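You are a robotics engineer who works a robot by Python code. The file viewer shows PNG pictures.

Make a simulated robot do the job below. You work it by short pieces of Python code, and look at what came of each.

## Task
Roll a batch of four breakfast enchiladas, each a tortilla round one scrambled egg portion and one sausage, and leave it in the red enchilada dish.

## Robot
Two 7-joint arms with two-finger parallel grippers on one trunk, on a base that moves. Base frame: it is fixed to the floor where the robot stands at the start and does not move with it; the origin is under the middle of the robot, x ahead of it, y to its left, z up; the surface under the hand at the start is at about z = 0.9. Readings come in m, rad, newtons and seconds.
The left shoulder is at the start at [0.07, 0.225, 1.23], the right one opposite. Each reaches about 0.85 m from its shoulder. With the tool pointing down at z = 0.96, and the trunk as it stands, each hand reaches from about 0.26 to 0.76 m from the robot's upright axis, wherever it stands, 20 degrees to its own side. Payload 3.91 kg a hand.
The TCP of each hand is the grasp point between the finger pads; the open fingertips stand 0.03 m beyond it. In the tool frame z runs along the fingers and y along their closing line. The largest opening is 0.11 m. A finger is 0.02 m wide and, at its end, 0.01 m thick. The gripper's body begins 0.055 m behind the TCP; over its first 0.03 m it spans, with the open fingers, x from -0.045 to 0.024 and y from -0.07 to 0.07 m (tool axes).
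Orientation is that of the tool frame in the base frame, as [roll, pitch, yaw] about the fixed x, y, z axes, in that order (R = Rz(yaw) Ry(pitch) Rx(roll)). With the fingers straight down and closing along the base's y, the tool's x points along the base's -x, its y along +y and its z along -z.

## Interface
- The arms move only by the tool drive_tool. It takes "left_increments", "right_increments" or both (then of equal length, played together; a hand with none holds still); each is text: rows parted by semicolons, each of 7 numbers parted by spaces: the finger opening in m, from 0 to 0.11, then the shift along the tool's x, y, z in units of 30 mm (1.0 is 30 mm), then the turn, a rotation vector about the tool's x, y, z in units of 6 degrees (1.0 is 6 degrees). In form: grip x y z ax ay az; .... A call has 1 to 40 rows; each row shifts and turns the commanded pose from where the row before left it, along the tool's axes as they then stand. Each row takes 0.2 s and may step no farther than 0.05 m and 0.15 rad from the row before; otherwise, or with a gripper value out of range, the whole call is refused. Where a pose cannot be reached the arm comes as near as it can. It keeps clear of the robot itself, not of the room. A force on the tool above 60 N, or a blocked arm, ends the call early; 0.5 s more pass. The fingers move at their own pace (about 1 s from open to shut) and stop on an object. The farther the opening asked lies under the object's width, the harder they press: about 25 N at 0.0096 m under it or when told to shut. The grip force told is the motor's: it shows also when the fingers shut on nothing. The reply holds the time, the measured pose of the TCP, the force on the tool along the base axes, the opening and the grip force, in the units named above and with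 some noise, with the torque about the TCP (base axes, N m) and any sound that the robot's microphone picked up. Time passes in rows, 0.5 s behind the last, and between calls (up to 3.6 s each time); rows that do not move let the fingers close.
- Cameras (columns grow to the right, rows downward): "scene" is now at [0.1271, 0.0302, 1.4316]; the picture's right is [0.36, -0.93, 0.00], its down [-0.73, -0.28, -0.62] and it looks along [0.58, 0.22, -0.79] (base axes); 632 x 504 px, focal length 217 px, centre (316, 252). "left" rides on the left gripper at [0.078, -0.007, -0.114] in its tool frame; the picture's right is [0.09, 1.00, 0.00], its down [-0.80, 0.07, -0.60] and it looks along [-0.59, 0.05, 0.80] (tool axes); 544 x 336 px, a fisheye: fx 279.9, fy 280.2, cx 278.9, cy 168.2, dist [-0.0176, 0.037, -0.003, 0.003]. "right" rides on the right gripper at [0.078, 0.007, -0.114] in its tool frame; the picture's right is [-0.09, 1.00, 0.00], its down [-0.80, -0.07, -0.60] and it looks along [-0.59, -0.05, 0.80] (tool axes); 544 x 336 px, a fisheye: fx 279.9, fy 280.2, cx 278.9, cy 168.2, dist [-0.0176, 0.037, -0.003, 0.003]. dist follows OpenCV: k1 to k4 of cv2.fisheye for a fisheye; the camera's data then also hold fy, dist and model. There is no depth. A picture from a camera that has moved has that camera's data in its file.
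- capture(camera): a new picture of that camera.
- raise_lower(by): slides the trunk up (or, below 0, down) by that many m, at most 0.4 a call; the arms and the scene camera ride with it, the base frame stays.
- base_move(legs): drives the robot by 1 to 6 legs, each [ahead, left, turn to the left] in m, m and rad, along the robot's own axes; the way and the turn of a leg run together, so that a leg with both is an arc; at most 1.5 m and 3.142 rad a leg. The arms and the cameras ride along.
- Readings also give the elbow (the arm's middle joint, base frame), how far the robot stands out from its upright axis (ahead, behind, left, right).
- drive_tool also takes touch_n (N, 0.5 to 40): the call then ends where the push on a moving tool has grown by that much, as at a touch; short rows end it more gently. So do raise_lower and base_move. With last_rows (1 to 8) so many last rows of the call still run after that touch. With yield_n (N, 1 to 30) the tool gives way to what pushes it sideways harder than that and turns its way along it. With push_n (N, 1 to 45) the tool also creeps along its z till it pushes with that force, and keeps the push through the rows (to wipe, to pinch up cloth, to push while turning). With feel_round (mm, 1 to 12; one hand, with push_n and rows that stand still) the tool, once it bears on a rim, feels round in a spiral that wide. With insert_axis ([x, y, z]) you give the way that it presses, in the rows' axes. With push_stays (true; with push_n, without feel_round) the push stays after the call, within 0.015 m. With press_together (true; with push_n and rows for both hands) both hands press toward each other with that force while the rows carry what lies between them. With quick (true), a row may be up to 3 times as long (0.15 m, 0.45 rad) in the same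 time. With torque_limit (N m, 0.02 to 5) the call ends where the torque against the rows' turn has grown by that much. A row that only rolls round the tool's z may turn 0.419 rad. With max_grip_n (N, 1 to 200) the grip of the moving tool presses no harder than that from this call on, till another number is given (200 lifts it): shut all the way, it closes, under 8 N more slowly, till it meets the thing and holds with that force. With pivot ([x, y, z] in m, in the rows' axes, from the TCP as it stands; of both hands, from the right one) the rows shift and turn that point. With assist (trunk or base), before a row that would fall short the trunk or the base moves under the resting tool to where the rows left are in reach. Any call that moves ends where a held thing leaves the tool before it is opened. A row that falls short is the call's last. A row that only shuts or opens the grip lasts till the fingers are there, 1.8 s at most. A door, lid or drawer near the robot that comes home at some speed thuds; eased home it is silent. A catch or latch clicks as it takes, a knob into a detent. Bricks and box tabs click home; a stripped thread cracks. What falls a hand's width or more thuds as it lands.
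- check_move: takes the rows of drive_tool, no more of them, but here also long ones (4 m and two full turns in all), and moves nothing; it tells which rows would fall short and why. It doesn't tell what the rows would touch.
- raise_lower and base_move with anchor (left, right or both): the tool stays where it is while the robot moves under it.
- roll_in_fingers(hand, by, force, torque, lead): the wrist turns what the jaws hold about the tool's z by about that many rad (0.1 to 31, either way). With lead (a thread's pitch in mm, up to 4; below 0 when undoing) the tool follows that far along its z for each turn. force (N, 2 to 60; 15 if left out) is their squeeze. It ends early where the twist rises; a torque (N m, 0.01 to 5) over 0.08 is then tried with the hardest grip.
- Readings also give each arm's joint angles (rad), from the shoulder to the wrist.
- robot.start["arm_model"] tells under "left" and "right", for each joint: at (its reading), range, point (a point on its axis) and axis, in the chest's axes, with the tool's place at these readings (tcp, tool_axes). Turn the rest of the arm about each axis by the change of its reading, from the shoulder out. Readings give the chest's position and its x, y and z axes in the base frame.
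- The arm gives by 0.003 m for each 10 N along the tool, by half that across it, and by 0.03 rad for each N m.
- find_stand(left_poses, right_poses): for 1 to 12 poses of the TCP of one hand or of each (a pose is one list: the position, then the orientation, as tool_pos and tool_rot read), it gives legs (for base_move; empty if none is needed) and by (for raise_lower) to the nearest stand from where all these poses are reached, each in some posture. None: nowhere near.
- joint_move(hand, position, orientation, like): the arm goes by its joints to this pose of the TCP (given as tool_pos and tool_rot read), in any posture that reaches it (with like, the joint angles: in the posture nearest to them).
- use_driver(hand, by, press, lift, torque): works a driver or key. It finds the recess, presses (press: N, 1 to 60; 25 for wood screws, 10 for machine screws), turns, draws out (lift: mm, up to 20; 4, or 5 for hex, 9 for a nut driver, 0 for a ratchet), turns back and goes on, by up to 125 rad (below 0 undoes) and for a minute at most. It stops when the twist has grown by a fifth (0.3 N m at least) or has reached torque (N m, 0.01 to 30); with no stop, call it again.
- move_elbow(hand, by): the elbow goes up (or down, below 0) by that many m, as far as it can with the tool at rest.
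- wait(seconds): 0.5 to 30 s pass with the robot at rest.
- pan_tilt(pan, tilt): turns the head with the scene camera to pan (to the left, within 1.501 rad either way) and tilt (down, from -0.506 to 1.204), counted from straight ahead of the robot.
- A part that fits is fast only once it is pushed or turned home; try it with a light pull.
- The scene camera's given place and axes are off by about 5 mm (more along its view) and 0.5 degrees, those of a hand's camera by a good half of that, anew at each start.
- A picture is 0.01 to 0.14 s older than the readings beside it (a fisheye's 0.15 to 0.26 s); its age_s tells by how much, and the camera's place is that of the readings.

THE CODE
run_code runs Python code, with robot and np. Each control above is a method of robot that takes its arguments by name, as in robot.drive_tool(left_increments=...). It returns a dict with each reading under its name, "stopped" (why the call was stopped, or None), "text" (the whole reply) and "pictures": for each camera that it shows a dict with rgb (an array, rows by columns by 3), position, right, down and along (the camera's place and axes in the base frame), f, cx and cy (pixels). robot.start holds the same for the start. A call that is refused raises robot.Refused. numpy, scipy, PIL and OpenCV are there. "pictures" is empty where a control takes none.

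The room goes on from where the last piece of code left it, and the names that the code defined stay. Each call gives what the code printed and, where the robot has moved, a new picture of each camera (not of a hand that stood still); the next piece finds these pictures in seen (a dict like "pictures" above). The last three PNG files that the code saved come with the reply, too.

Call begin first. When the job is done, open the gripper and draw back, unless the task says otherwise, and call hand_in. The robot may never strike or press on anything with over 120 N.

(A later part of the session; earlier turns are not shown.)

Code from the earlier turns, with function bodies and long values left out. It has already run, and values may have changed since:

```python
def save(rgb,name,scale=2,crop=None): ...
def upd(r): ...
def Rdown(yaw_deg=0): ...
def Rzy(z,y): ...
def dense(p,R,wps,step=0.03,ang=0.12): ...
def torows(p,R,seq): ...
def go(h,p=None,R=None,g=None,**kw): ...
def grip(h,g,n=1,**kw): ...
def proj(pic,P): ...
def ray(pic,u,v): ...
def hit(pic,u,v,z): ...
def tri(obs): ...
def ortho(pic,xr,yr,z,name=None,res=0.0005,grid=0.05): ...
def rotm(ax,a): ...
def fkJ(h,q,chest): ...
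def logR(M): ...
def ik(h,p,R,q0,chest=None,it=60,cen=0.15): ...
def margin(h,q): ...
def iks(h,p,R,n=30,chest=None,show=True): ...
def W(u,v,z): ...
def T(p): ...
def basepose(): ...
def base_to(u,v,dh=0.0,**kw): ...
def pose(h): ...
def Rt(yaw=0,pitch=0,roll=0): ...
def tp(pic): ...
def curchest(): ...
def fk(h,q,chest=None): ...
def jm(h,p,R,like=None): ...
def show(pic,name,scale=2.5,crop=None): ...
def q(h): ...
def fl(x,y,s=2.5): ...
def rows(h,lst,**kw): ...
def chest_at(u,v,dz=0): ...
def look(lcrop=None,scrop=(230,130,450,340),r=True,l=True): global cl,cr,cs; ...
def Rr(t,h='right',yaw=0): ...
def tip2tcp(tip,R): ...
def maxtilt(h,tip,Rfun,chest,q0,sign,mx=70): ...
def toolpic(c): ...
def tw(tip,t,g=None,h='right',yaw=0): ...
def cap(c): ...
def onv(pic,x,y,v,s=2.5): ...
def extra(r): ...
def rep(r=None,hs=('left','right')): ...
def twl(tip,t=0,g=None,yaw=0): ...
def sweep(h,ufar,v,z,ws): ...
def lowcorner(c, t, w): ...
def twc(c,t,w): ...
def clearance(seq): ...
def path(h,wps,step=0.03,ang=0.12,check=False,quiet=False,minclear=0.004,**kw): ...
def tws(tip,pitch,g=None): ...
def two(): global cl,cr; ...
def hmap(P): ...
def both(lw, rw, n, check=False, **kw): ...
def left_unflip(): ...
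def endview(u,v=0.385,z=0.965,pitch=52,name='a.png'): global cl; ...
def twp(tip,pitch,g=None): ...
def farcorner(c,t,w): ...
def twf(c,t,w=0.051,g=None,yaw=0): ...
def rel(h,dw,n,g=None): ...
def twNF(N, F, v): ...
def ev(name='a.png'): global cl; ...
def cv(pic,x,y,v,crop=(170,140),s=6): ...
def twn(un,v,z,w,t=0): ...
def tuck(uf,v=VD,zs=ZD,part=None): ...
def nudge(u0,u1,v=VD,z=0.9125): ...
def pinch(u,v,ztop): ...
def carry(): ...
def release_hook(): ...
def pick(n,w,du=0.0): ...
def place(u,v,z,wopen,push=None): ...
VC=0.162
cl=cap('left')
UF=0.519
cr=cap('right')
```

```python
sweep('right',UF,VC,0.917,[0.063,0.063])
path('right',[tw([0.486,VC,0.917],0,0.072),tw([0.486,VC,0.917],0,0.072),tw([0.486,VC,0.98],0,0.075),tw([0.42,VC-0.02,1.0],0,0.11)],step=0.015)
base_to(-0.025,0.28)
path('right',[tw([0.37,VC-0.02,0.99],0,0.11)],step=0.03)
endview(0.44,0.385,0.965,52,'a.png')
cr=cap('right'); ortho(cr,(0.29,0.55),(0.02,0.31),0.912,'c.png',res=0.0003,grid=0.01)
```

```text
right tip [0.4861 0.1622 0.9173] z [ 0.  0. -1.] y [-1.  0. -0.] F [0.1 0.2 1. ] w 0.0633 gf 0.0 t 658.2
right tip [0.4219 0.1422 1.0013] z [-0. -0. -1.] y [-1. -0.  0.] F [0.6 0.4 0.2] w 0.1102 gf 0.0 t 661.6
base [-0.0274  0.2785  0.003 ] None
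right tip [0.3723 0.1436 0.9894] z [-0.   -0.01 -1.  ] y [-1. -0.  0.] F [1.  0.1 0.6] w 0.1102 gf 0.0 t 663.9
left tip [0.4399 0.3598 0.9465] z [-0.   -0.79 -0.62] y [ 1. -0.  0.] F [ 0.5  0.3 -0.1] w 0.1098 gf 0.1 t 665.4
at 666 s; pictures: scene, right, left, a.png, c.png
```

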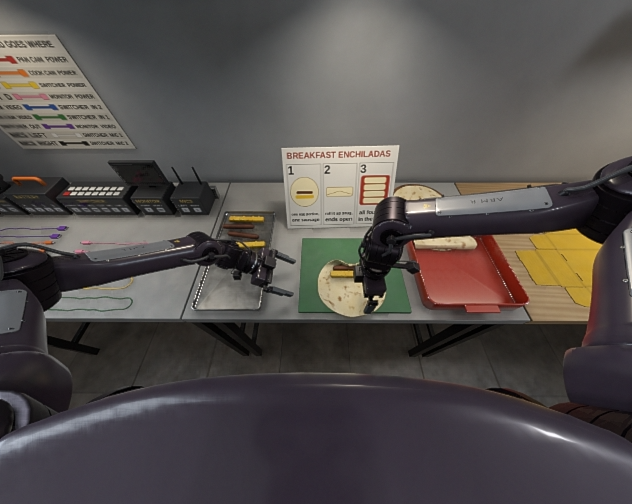

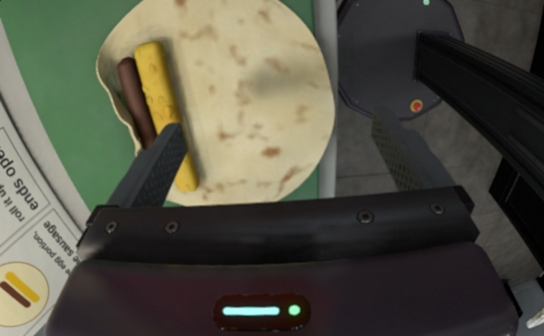

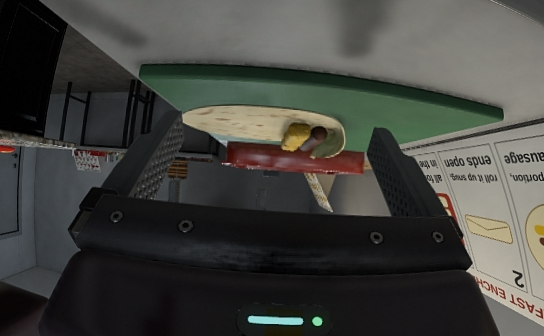

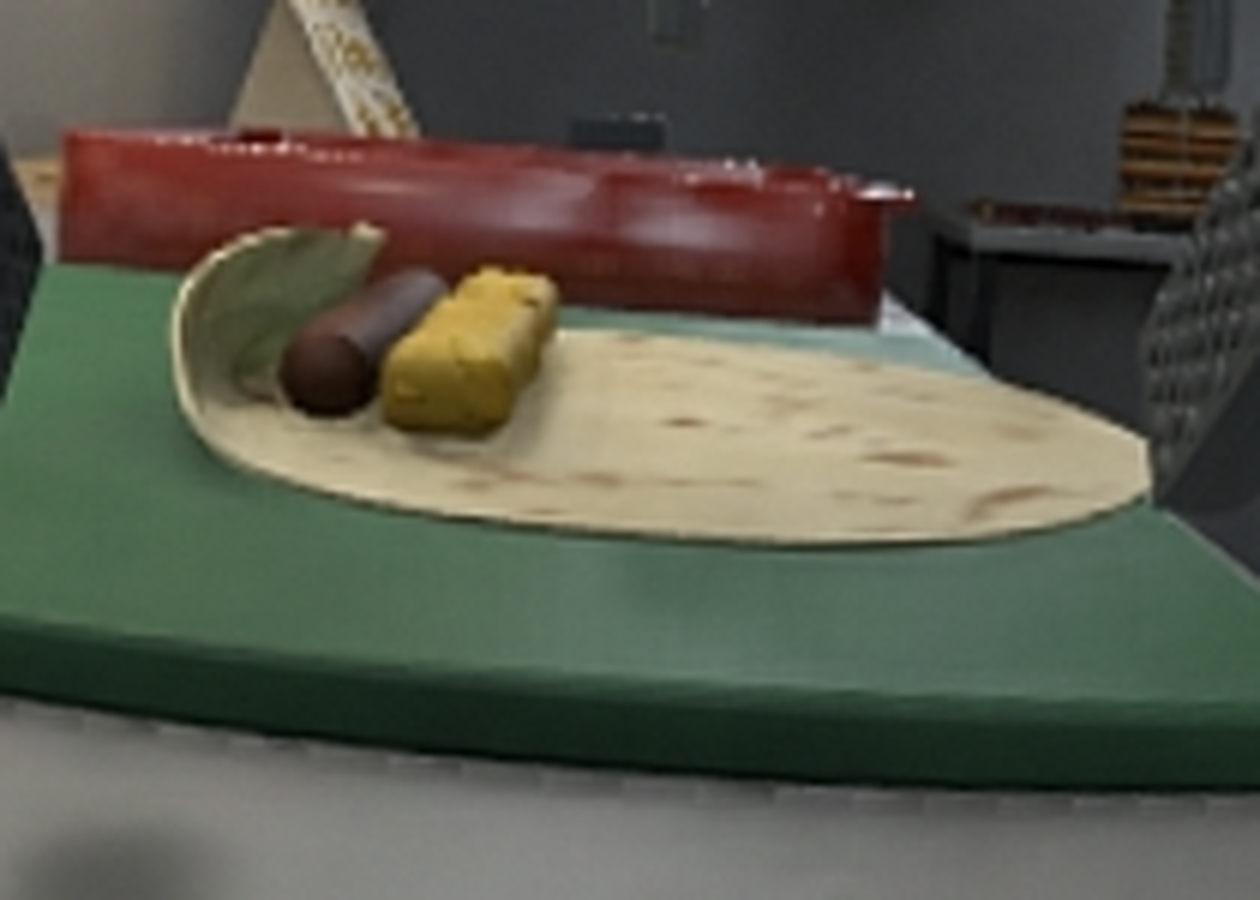

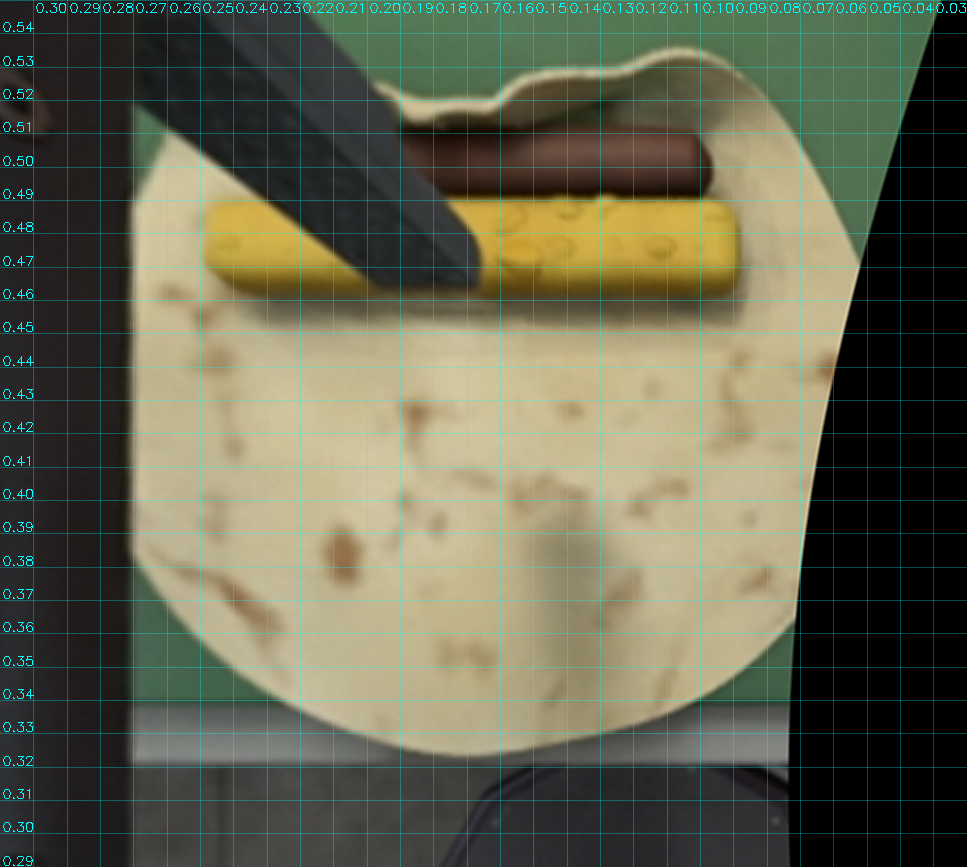

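```python
def edge_grip(du=0.002):
    path('right',[tw([0.33,VC,0.98],-20,0.022),twc([0.305,VC,0.945],-45,0.022)],step=0.03,max_grip_n=200)
    grip('right',0.022,1)
    endview(0.37,0.385,0.965,52,'x.png')
    path('right',[twc([0.305,VC,0.915],-45,0.022),twc([0.312,VC,0.9088],-45,0.022)],step=0.01)
    path('right',[twc([0.328+du,VC,0.9088],-45,0.022)],step=0.004,touch_n=4)
    ev('a.png')
    path('right',[twc([0.333+du,VC,0.914],-45,0.022),twc([0.341+du,VC,0.924],-47,0.022)],step=0.004)
    robot.wait(seconds=0.5); ev('b.png')
    cr=cap('right'); show(cr,'c.png',3.5,(130,110,480,336))
edge_grip()
```

```text
right tip [0.3126 0.1627 0.9523] z [ 0.71  0.   -0.71] y [-0.71  0.01 -0.71] F [ 0.   0.  -0.1] w 0.0227 gf 0.0 t 668.5
right tip [0.313  0.1625 0.9526] z [ 0.71  0.   -0.71] y [-0.71  0.01 -0.71] F [0.2 0.1 0.1] w 0.0227 gf 0.1 t 669.2
left tip [0.3688 0.3617 0.9478] z [ 0.01 -0.79 -0.62] y [1. 0. 0.] F [ 0.1  0.1 -0.5] w 0.1098 gf 0.1 t 670.1
right tip [0.3196 0.161  0.9153] z [ 0.71  0.   -0.7 ] y [-0.7  -0.01 -0.71] F [-0.1 -0.5 -0.5] w 0.0227 gf 0.1 t 672.4
right tip [0.3372 0.1624 0.9182] z [ 0.71 -0.   -0.71] y [-0.71  0.   -0.71] F [-1.   0.2 -0.1] w 0.0227 gf 0.0 t 673.8
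right tip [0.351  0.1606 0.9322] z [ 0.73 -0.   -0.69] y [-0.69 -0.   -0.73] F [ 0.6 -0.4 -1.1] w 0.0227 gf 0.0 t 675.3
at 676 s; pictures: scene, right, left, a.png, b.png, c.png
```

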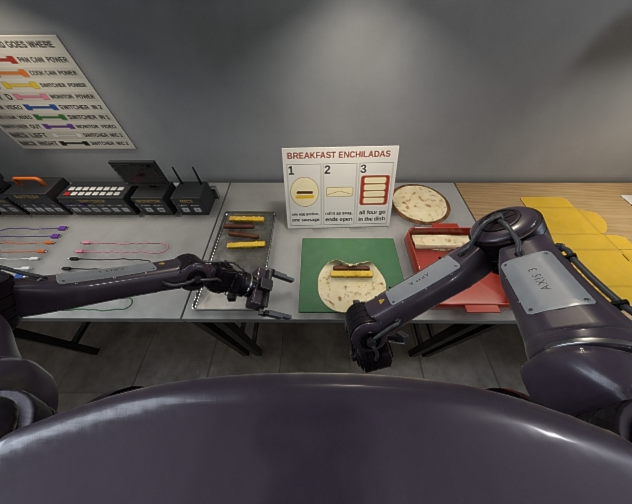

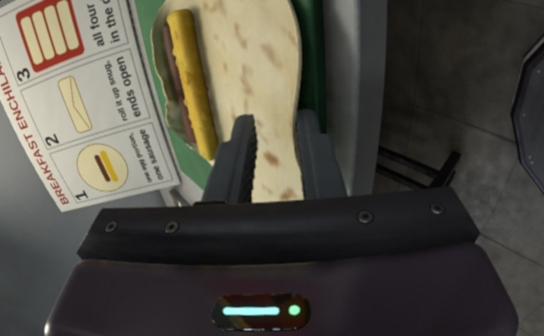

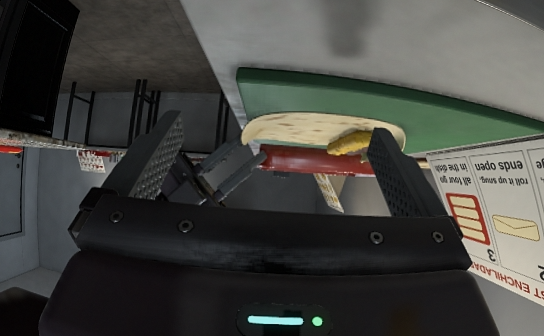

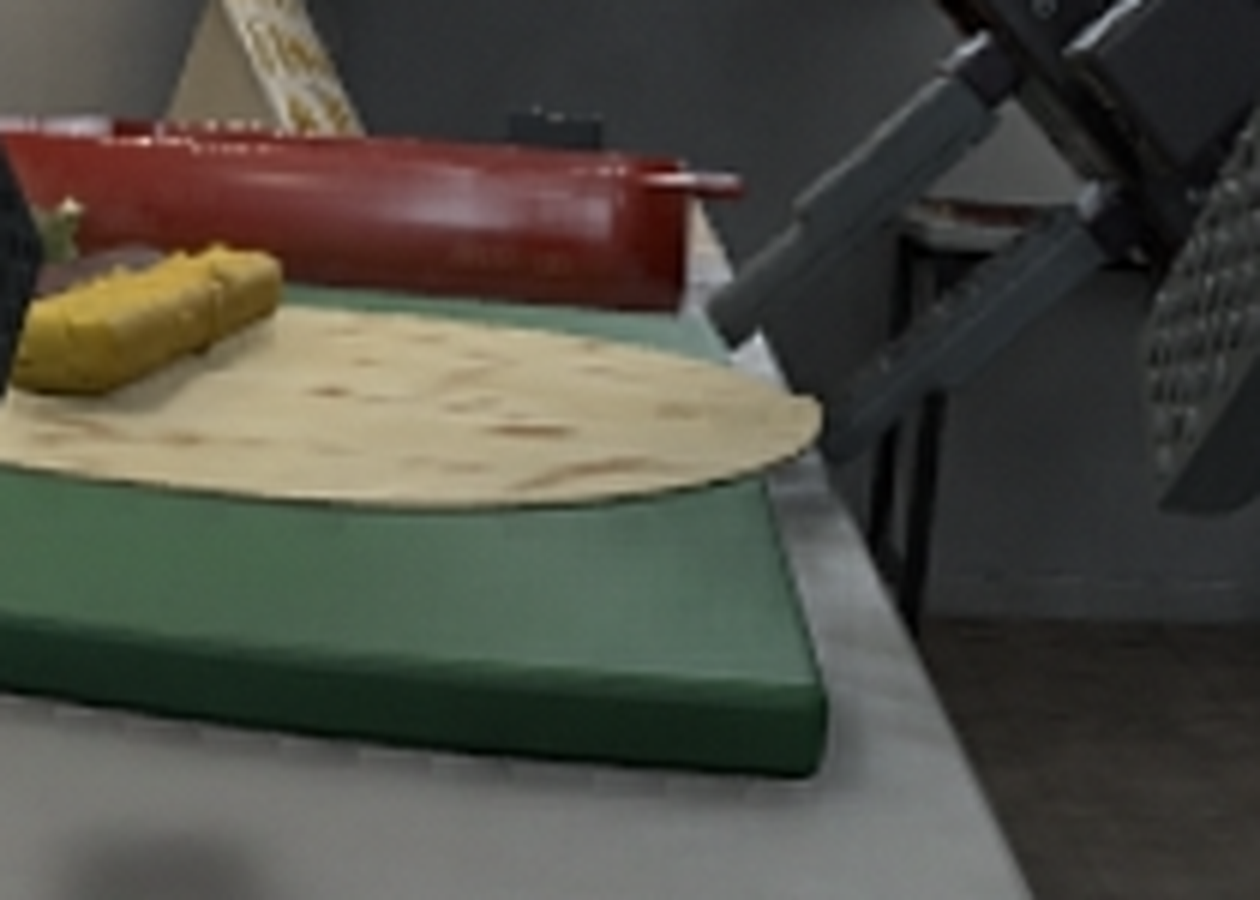

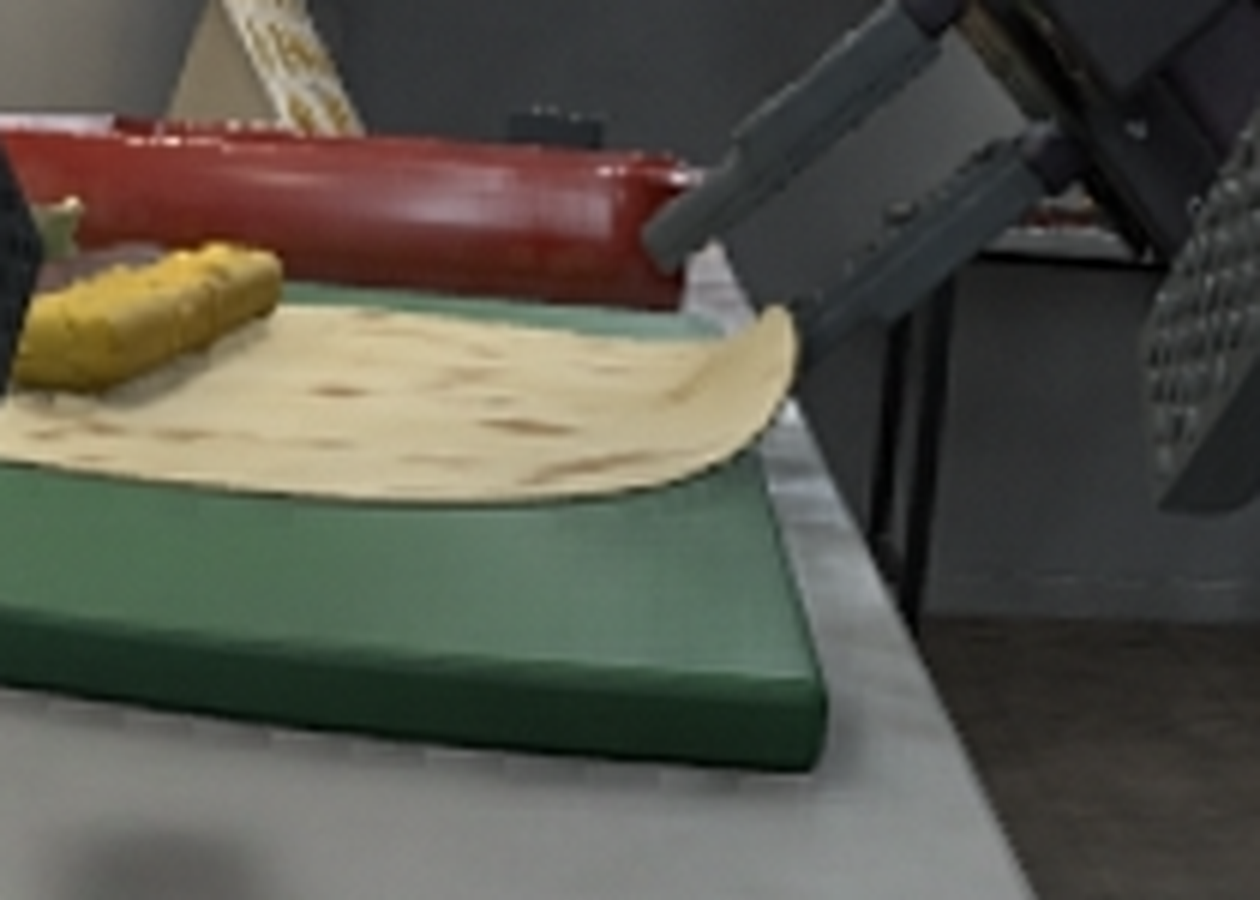

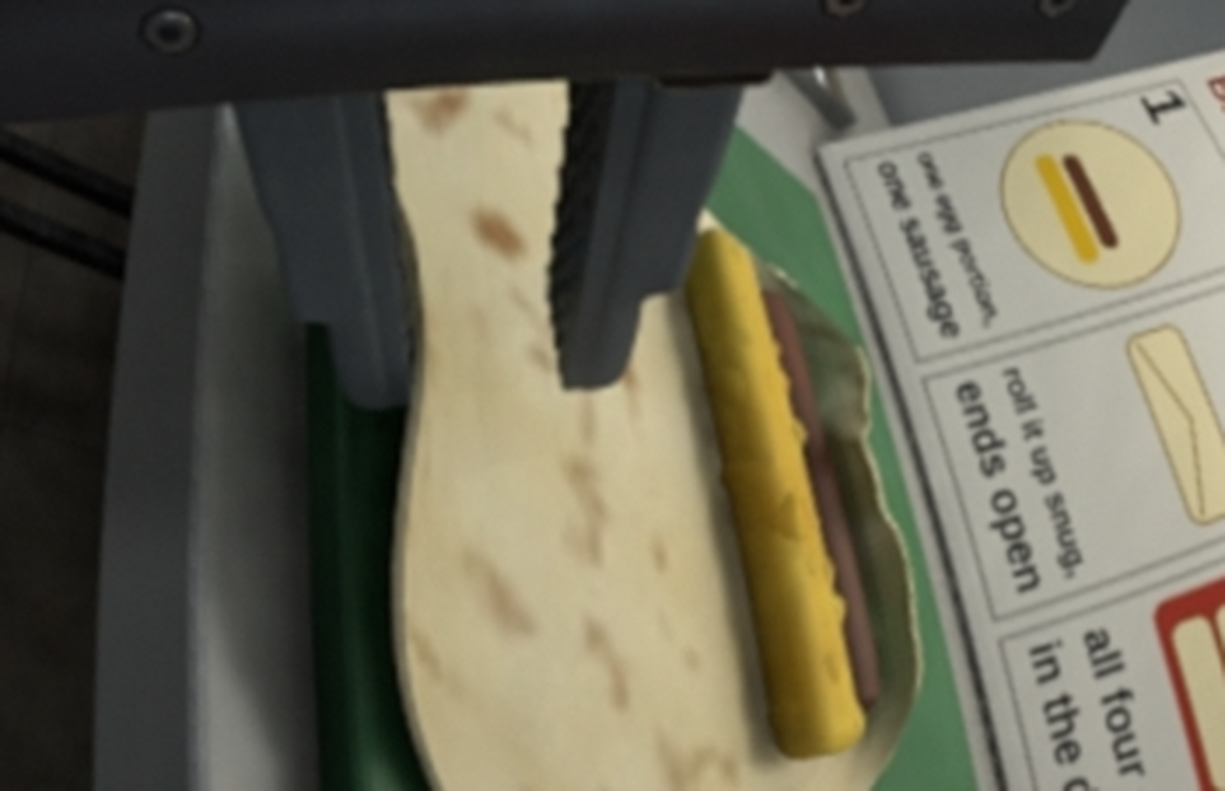

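```python
def edge_close(du=0.002):
    c=[0.343+du,VC,0.9235]
    path('right',[twc(c,-47,0.022),twc(c,-47,0.016),twc(c,-47,0.010),twc(c,-47,0.005)],step=0.01,max_grip_n=20)
    grip('right',0.0,1,max_grip_n=8)
    path('right',[tw([0.355,VC,0.945],-40,0.0),tw([0.378,VC,0.97],-25,0.0),tw([0.405,VC,0.988],-10,0.0)],step=0.008)
    base_to(0.10,0.28,anchor='right')
    rep()
edge_close()
endview(0.48,0.385,0.965,52,'x.png'); show(cl,'a.png',6,(170,110,380,260))
cr=cap('right'); show(cr,'c.png',3.5,(130,110,480,336))
```

```text
right tip [0.3475 0.1631 0.9262] z [ 0.73  0.   -0.68] y [-0.68  0.   -0.73] F [ 0.  -0.5  0.8] w 0.0065 gf 0.1 t 676.7
right tip [0.3463 0.1632 0.9258] z [ 0.73  0.   -0.68] y [-0.68  0.   -0.73] F [ 0.1  0.1 -0. ] w 0.0021 gf 10.9 t 677.3
right tip [0.4063 0.1612 0.9871] z [ 0.18 -0.   -0.98] y [-0.98 -0.01 -0.18] F [-1.  -0.3 -0.1] w 0.0021 gf 11.5 t 681.5
base [0.102 0.278 0.008] None
left tip [0.4964 0.3637 0.9479] z [ 0.   -0.79 -0.62] y [1. 0. 0.] F [ 0.  -0.3  0.2] w 0.1098 gf 0.1 t 685.1
right tip [0.4076 0.1625 0.9854] z [ 0.18 -0.   -0.98] y [-0.98 -0.01 -0.18] F [ 0.1  0.1 -0. ] w 0.0021 gf 11.2 t 685.1
left tip [0.4786 0.3614 0.9465] z [ 0.01 -0.79 -0.62] y [1.   0.01 0.  ] F [ 0.4 -1.4 -0.8] w 0.1098 gf 0.1 t 685.9
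at 687 s; pictures: scene, right, left, x.png, a.png, c.png
```

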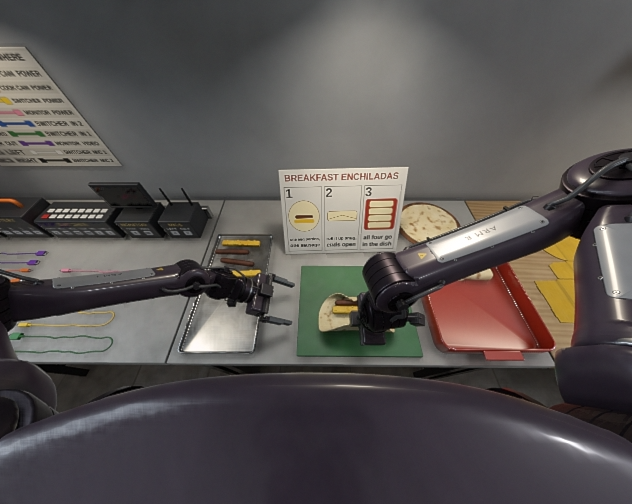

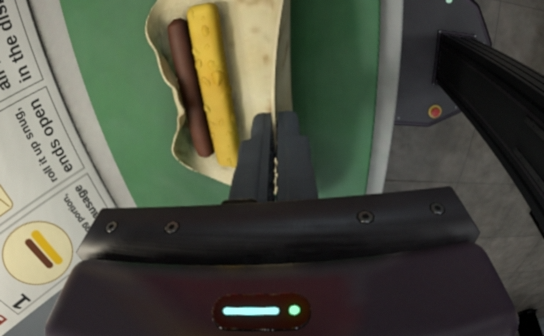

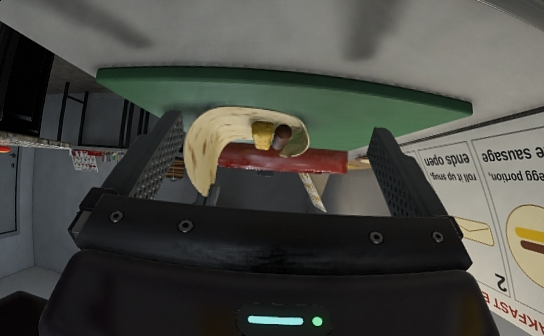

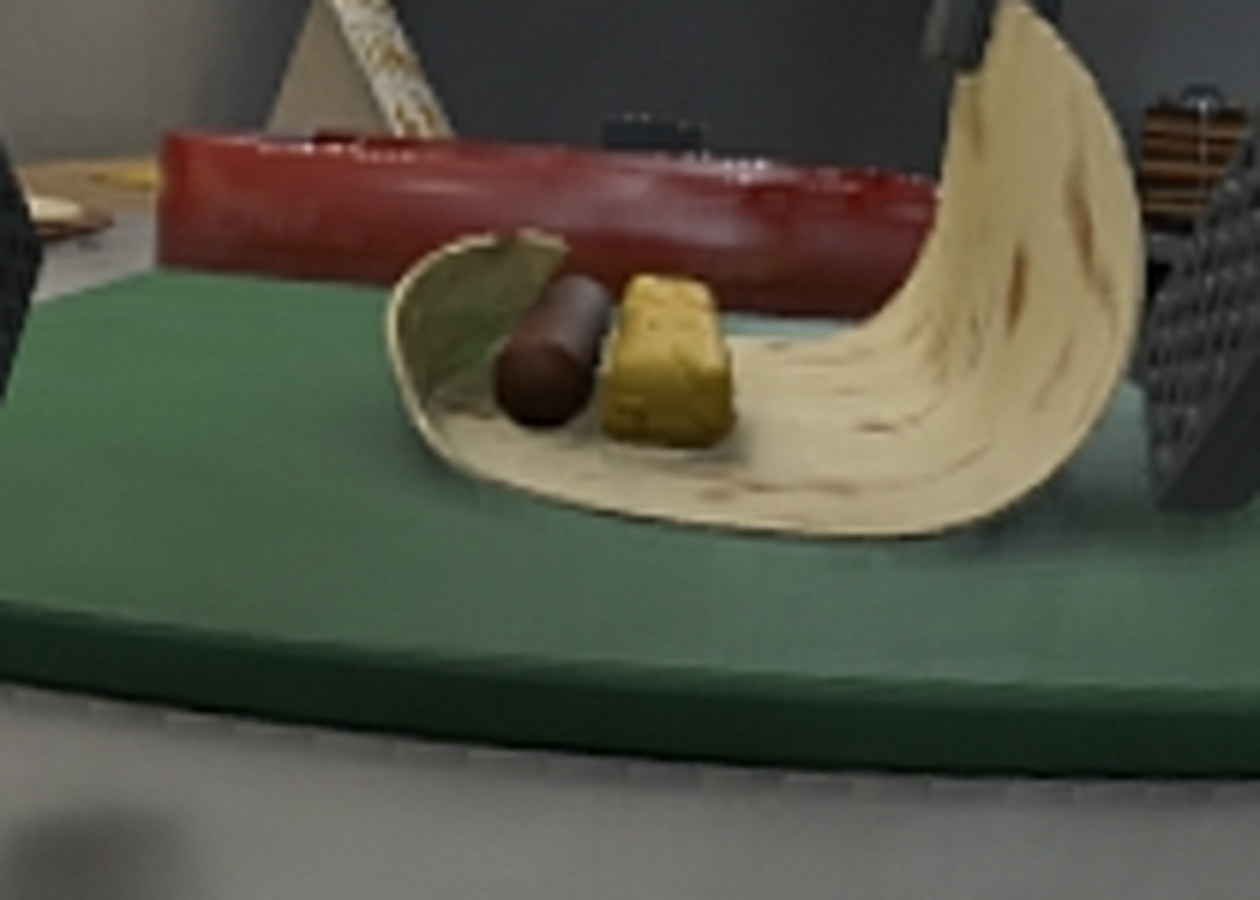

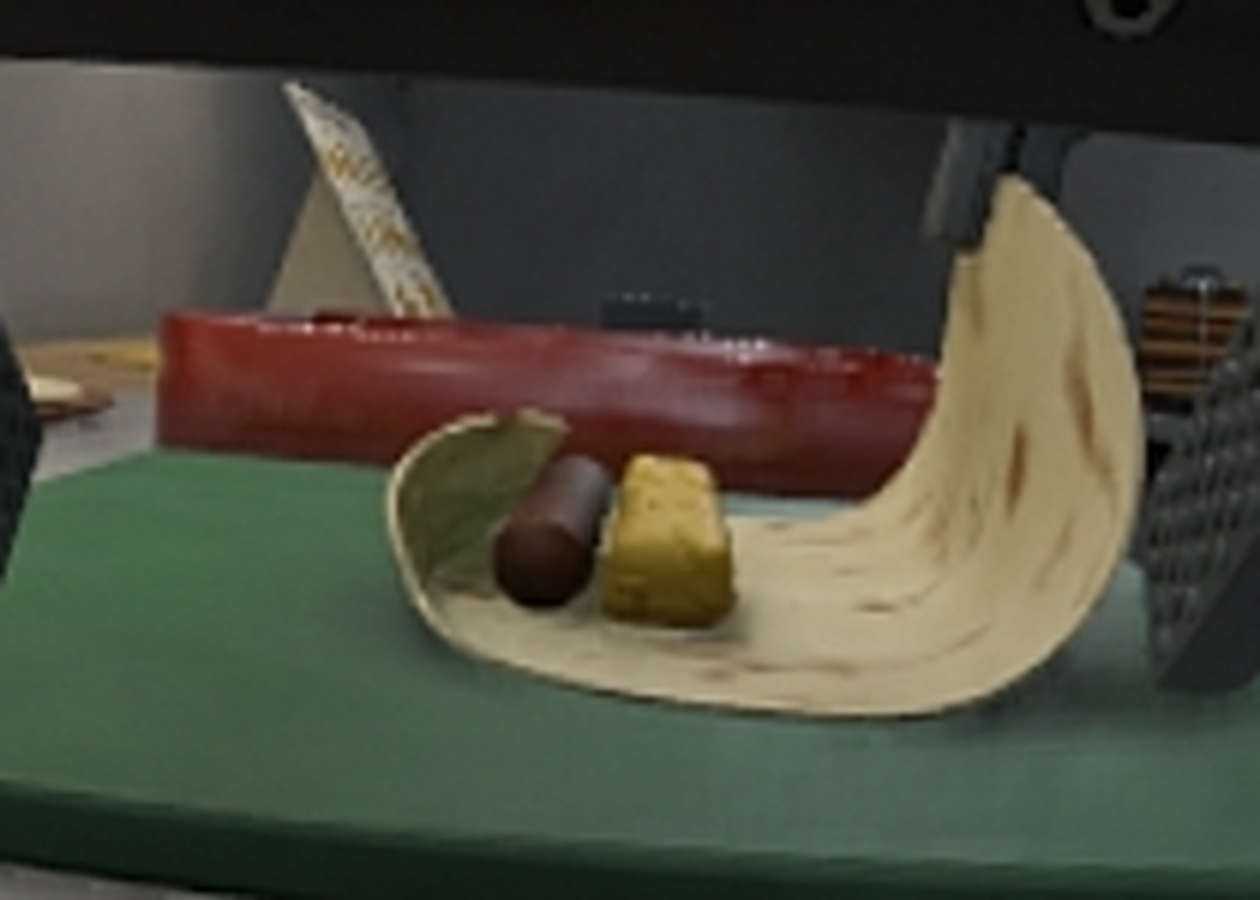

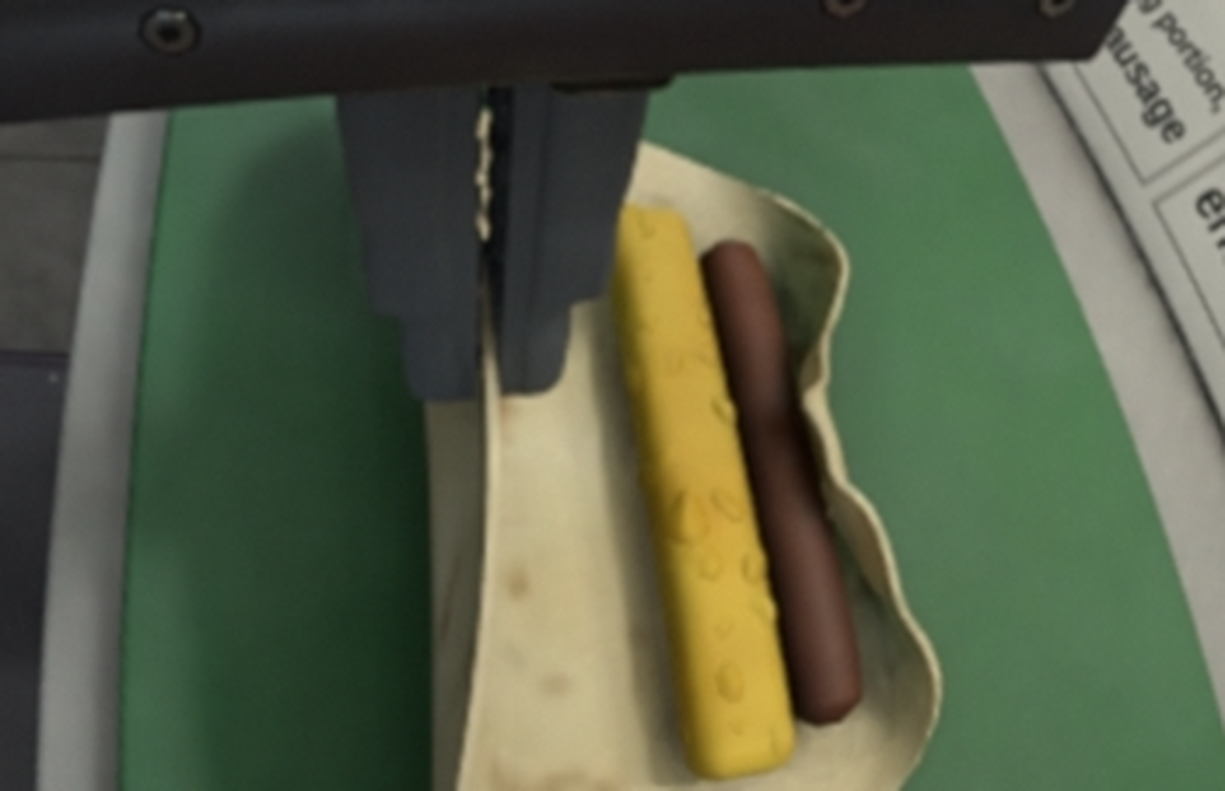

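```python
cl=cap('left'); show(cl,'a.png',6,(170,110,380,260))
rep()
print('flap tip',cv(cl,565,430,0.165,(170,110)),'egg near',cv(cl,735,590,0.237,(170,110)),'sausage',cv(cl,545,560,0.227,(170,110)))
```

```text
left tip [0.4786 0.3614 0.9465] z [ 0.01 -0.79 -0.62] y [1.   0.01 0.  ] F [ 0.  -0.3  0.2] w 0.1098 gf 0.1 t 685.9
right tip [0.405  0.1622 0.9861] z [ 0.18 -0.   -0.98] y [-0.98 -0.01 -0.18] F [ 0.1  0.1 -0. ] w 0.0021 gf 11.4 t 685.9
flap tip [0.4934 0.165  0.9436] egg near [0.4584 0.237  0.924 ] sausage [0.492  0.227  0.9252]
at 687 s; pictures: a.png
```

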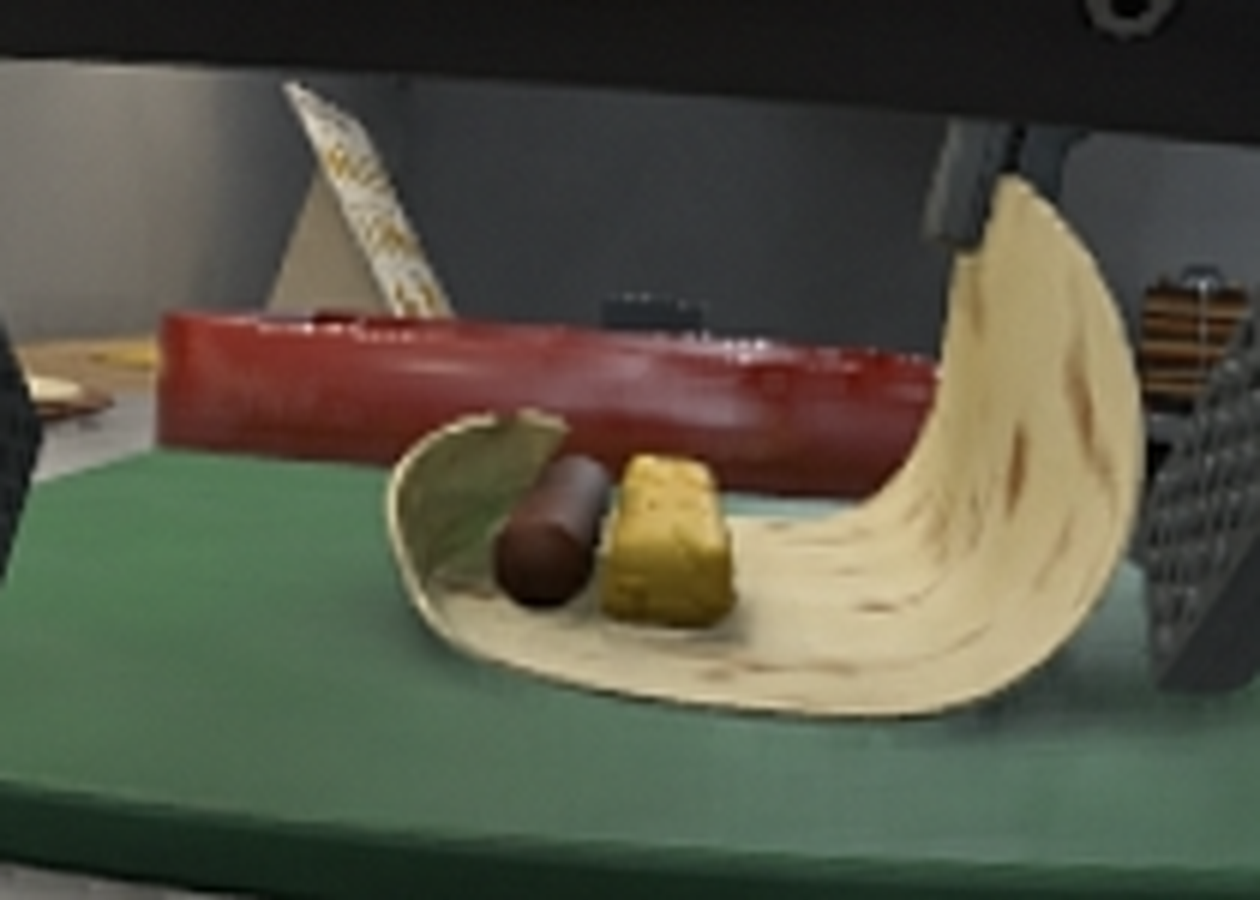

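```python
base_to(0.16,0.28,anchor='right')
endview(0.49,0.385,0.965,52,'x.png')
A1=[tw([0.44,VC,1.008],8,0.0),tw([0.483,VC,1.012],24,0.0),tw([0.513,VC,0.995],34,0.0),tw([0.532,VC,0.972],40,0.0)]
A2=[tw([0.538,VC,0.955],42,0.0),tw([0.541,VC,0.94],42,0.0)]
A3=[tw([0.548,VC,0.93],42,0.0),tw([0.572,VC,0.926],42,0.0)]
path('right',A1+A2+A3,check=True)
```

```text
base [0.1538 0.2841 0.004 ] None
left tip [0.49   0.3622 0.9473] z [ 0.   -0.79 -0.62] y [1. 0. 0.] F [-1.1  0.9 -0.7] w 0.1098 gf 0.1 t 689.8
LOW CLEARANCE -0.037 at [0.776 0.212 1.078]
every row is in reach
at 690 s; pictures: scene, left, x.png
```

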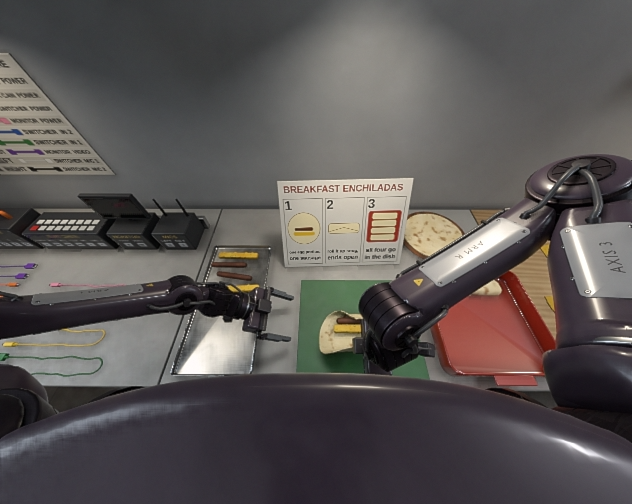

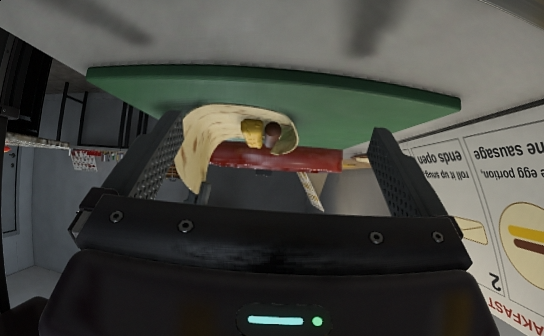

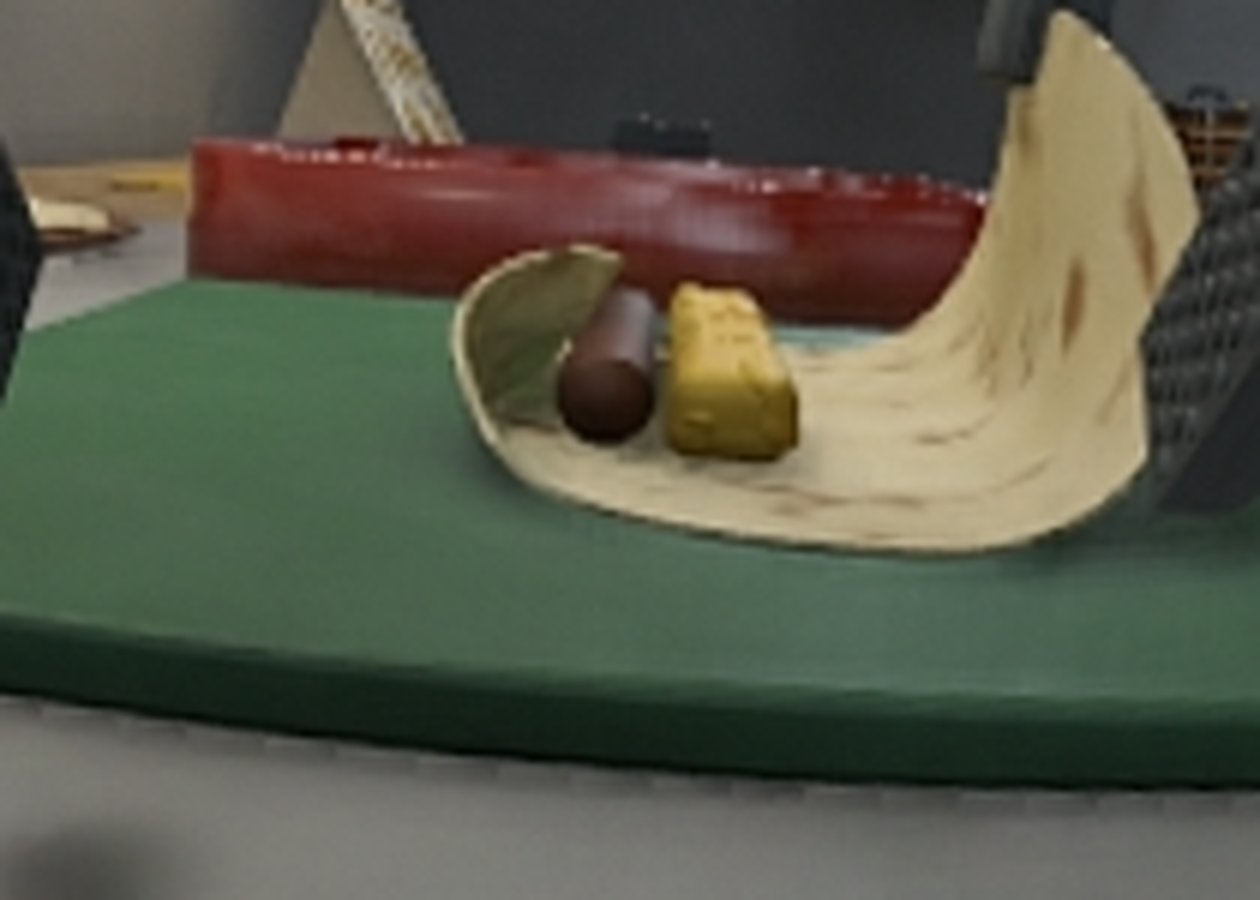

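```python
A1=[tw([0.44,VC,1.008],8,0.0),tw([0.483,VC,1.012],24,0.0),tw([0.513,VC,0.995],33,0.0),tw([0.531,VC,0.973],34,0.0)]
A2=[tw([0.537,VC,0.956],33,0.0),tw([0.540,VC,0.942],32,0.0)]
A3=[tw([0.548,VC,0.932],29,0.0),tw([0.570,VC,0.928],23,0.0)]
p,R=pose('right')
print(clearance(dense(p,R,[(w[0],w[1],0) for w in A1+A2+A3],0.02,0.1)))
path('right',A1,step=0.009)
robot.wait(seconds=0.5); cl=cap('left'); show(cl,'a.png',6,(170,120,380,270))
cr=cap('right'); show(cr,'c.png',3.5,(130,110,480,336))
```

```text
(np.float64(0.05940600168960508), array([0.6504322, 0.207    , 0.972406 ]))
right tip [0.5302 0.1615 0.9745] z [-0.56 -0.01 -0.83] y [-0.83  0.    0.56] F [-0.1  0.   0.1] w 0.0021 gf 11.3 t 695.0
at 696 s; pictures: scene, right, a.png, c.png
```

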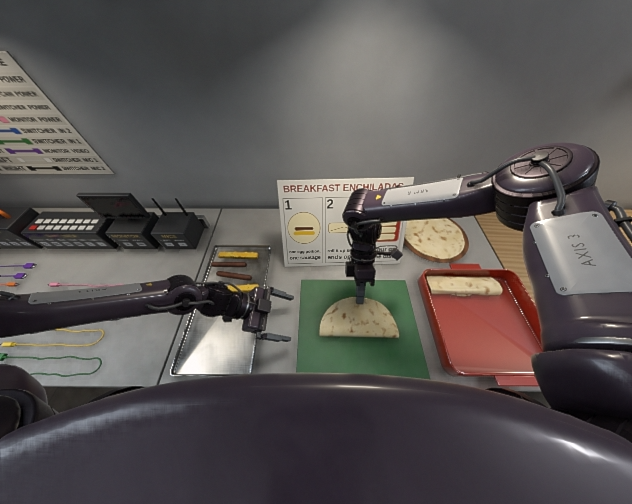

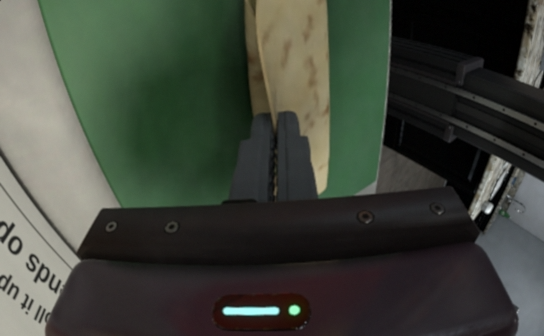

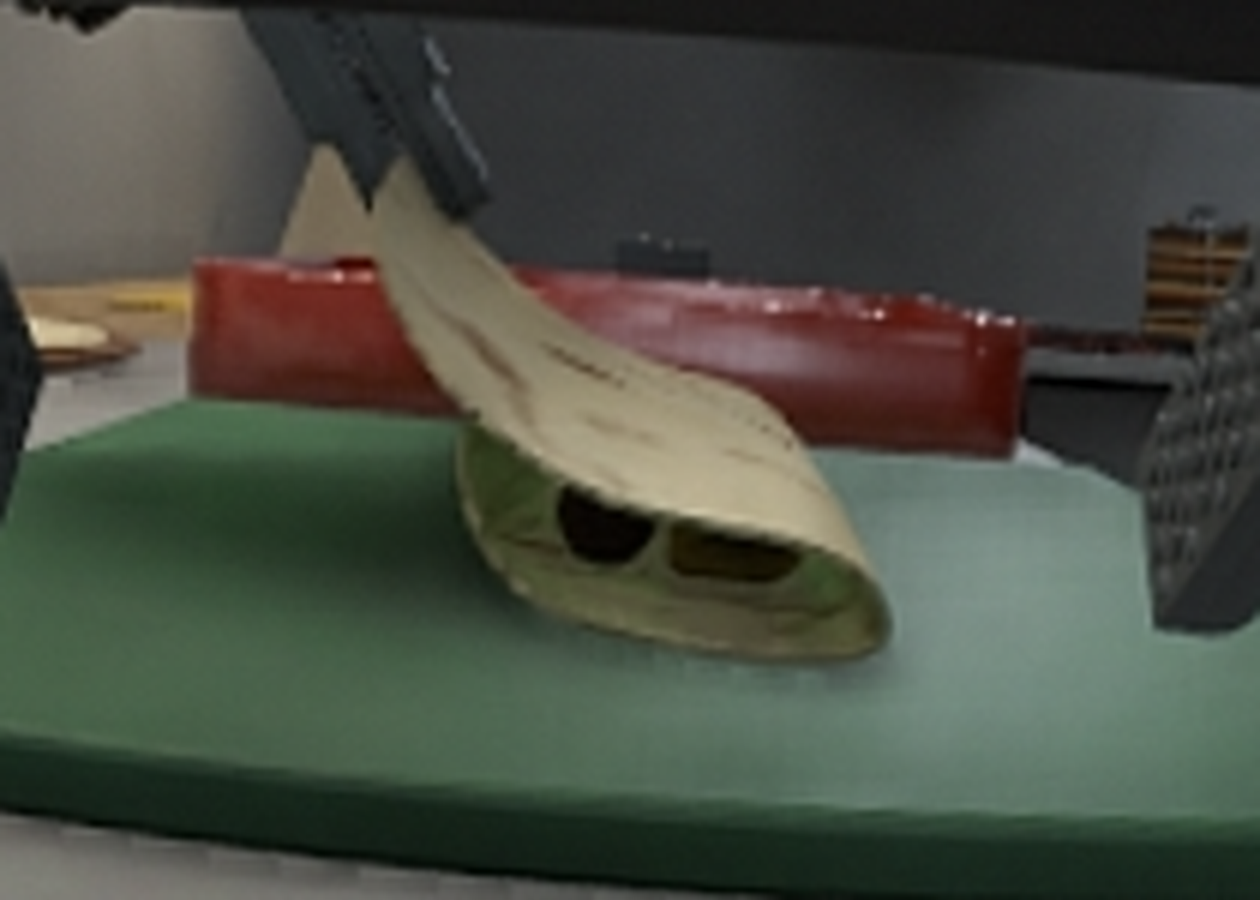

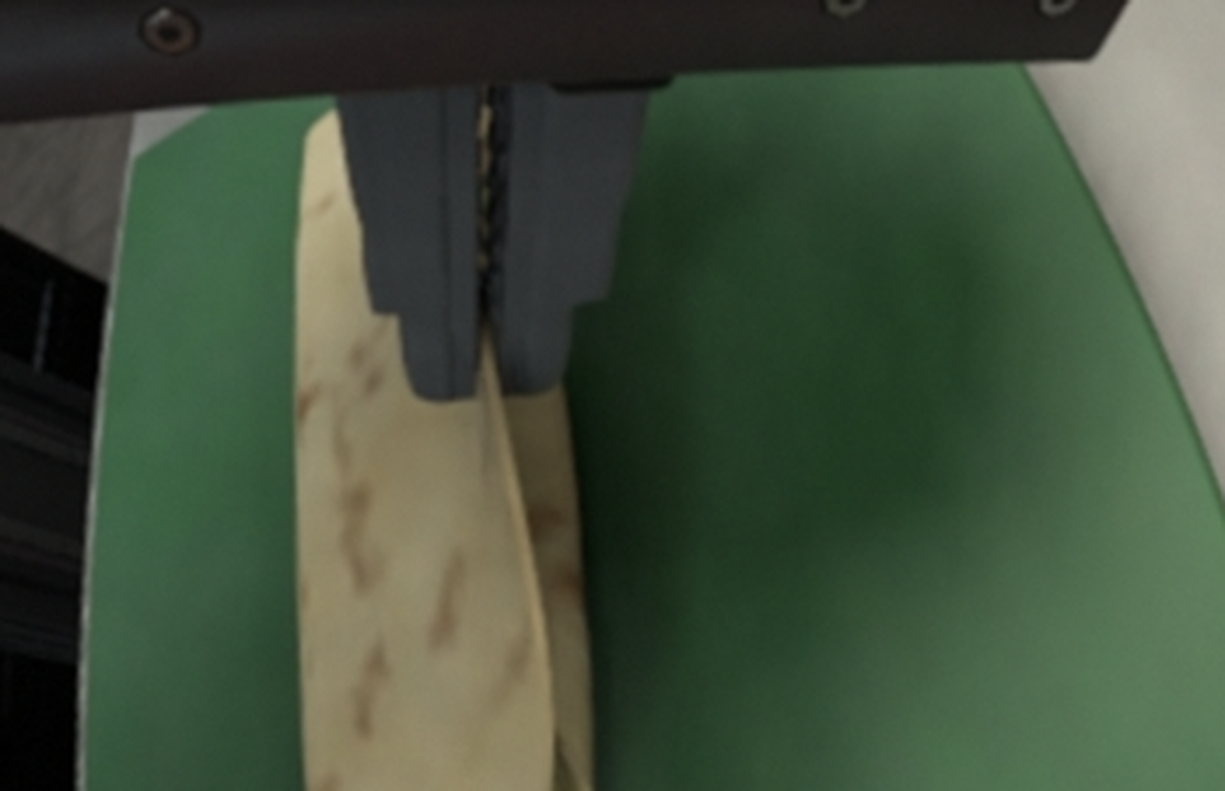

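```python
path('right',[tw([0.534,VC,0.956],33,0.0),tw([0.537,VC,0.941],32,0.0)],step=0.006)
robot.wait(seconds=0.5); cl=cap('left'); show(cl,'a.png',6,(170,120,380,270))
path('right',[tw([0.548,VC,0.930],29,0.0),tw([0.570,VC,0.926],23,0.0)],step=0.005)
robot.wait(seconds=0.5); cl=cap('left'); show(cl,'b.png',6,(170,120,380,270))
cr=cap('right'); show(cr,'c.png',3.5,(130,110,480,336))
```

```text
right tip [0.5382 0.1629 0.9409] z [-0.53  0.01 -0.85] y [-0.85  0.    0.53] F [-0.3  0.9  0. ] w 0.0021 gf 11.0 t 697.5
right tip [0.57   0.1627 0.9252] z [-0.39 -0.   -0.92] y [-0.92 -0.    0.39] F [-0.5  0.1  0.3] w 0.0021 gf 11.0 t 699.9
at 700 s; pictures: scene, right, a.png, b.png, c.png
```

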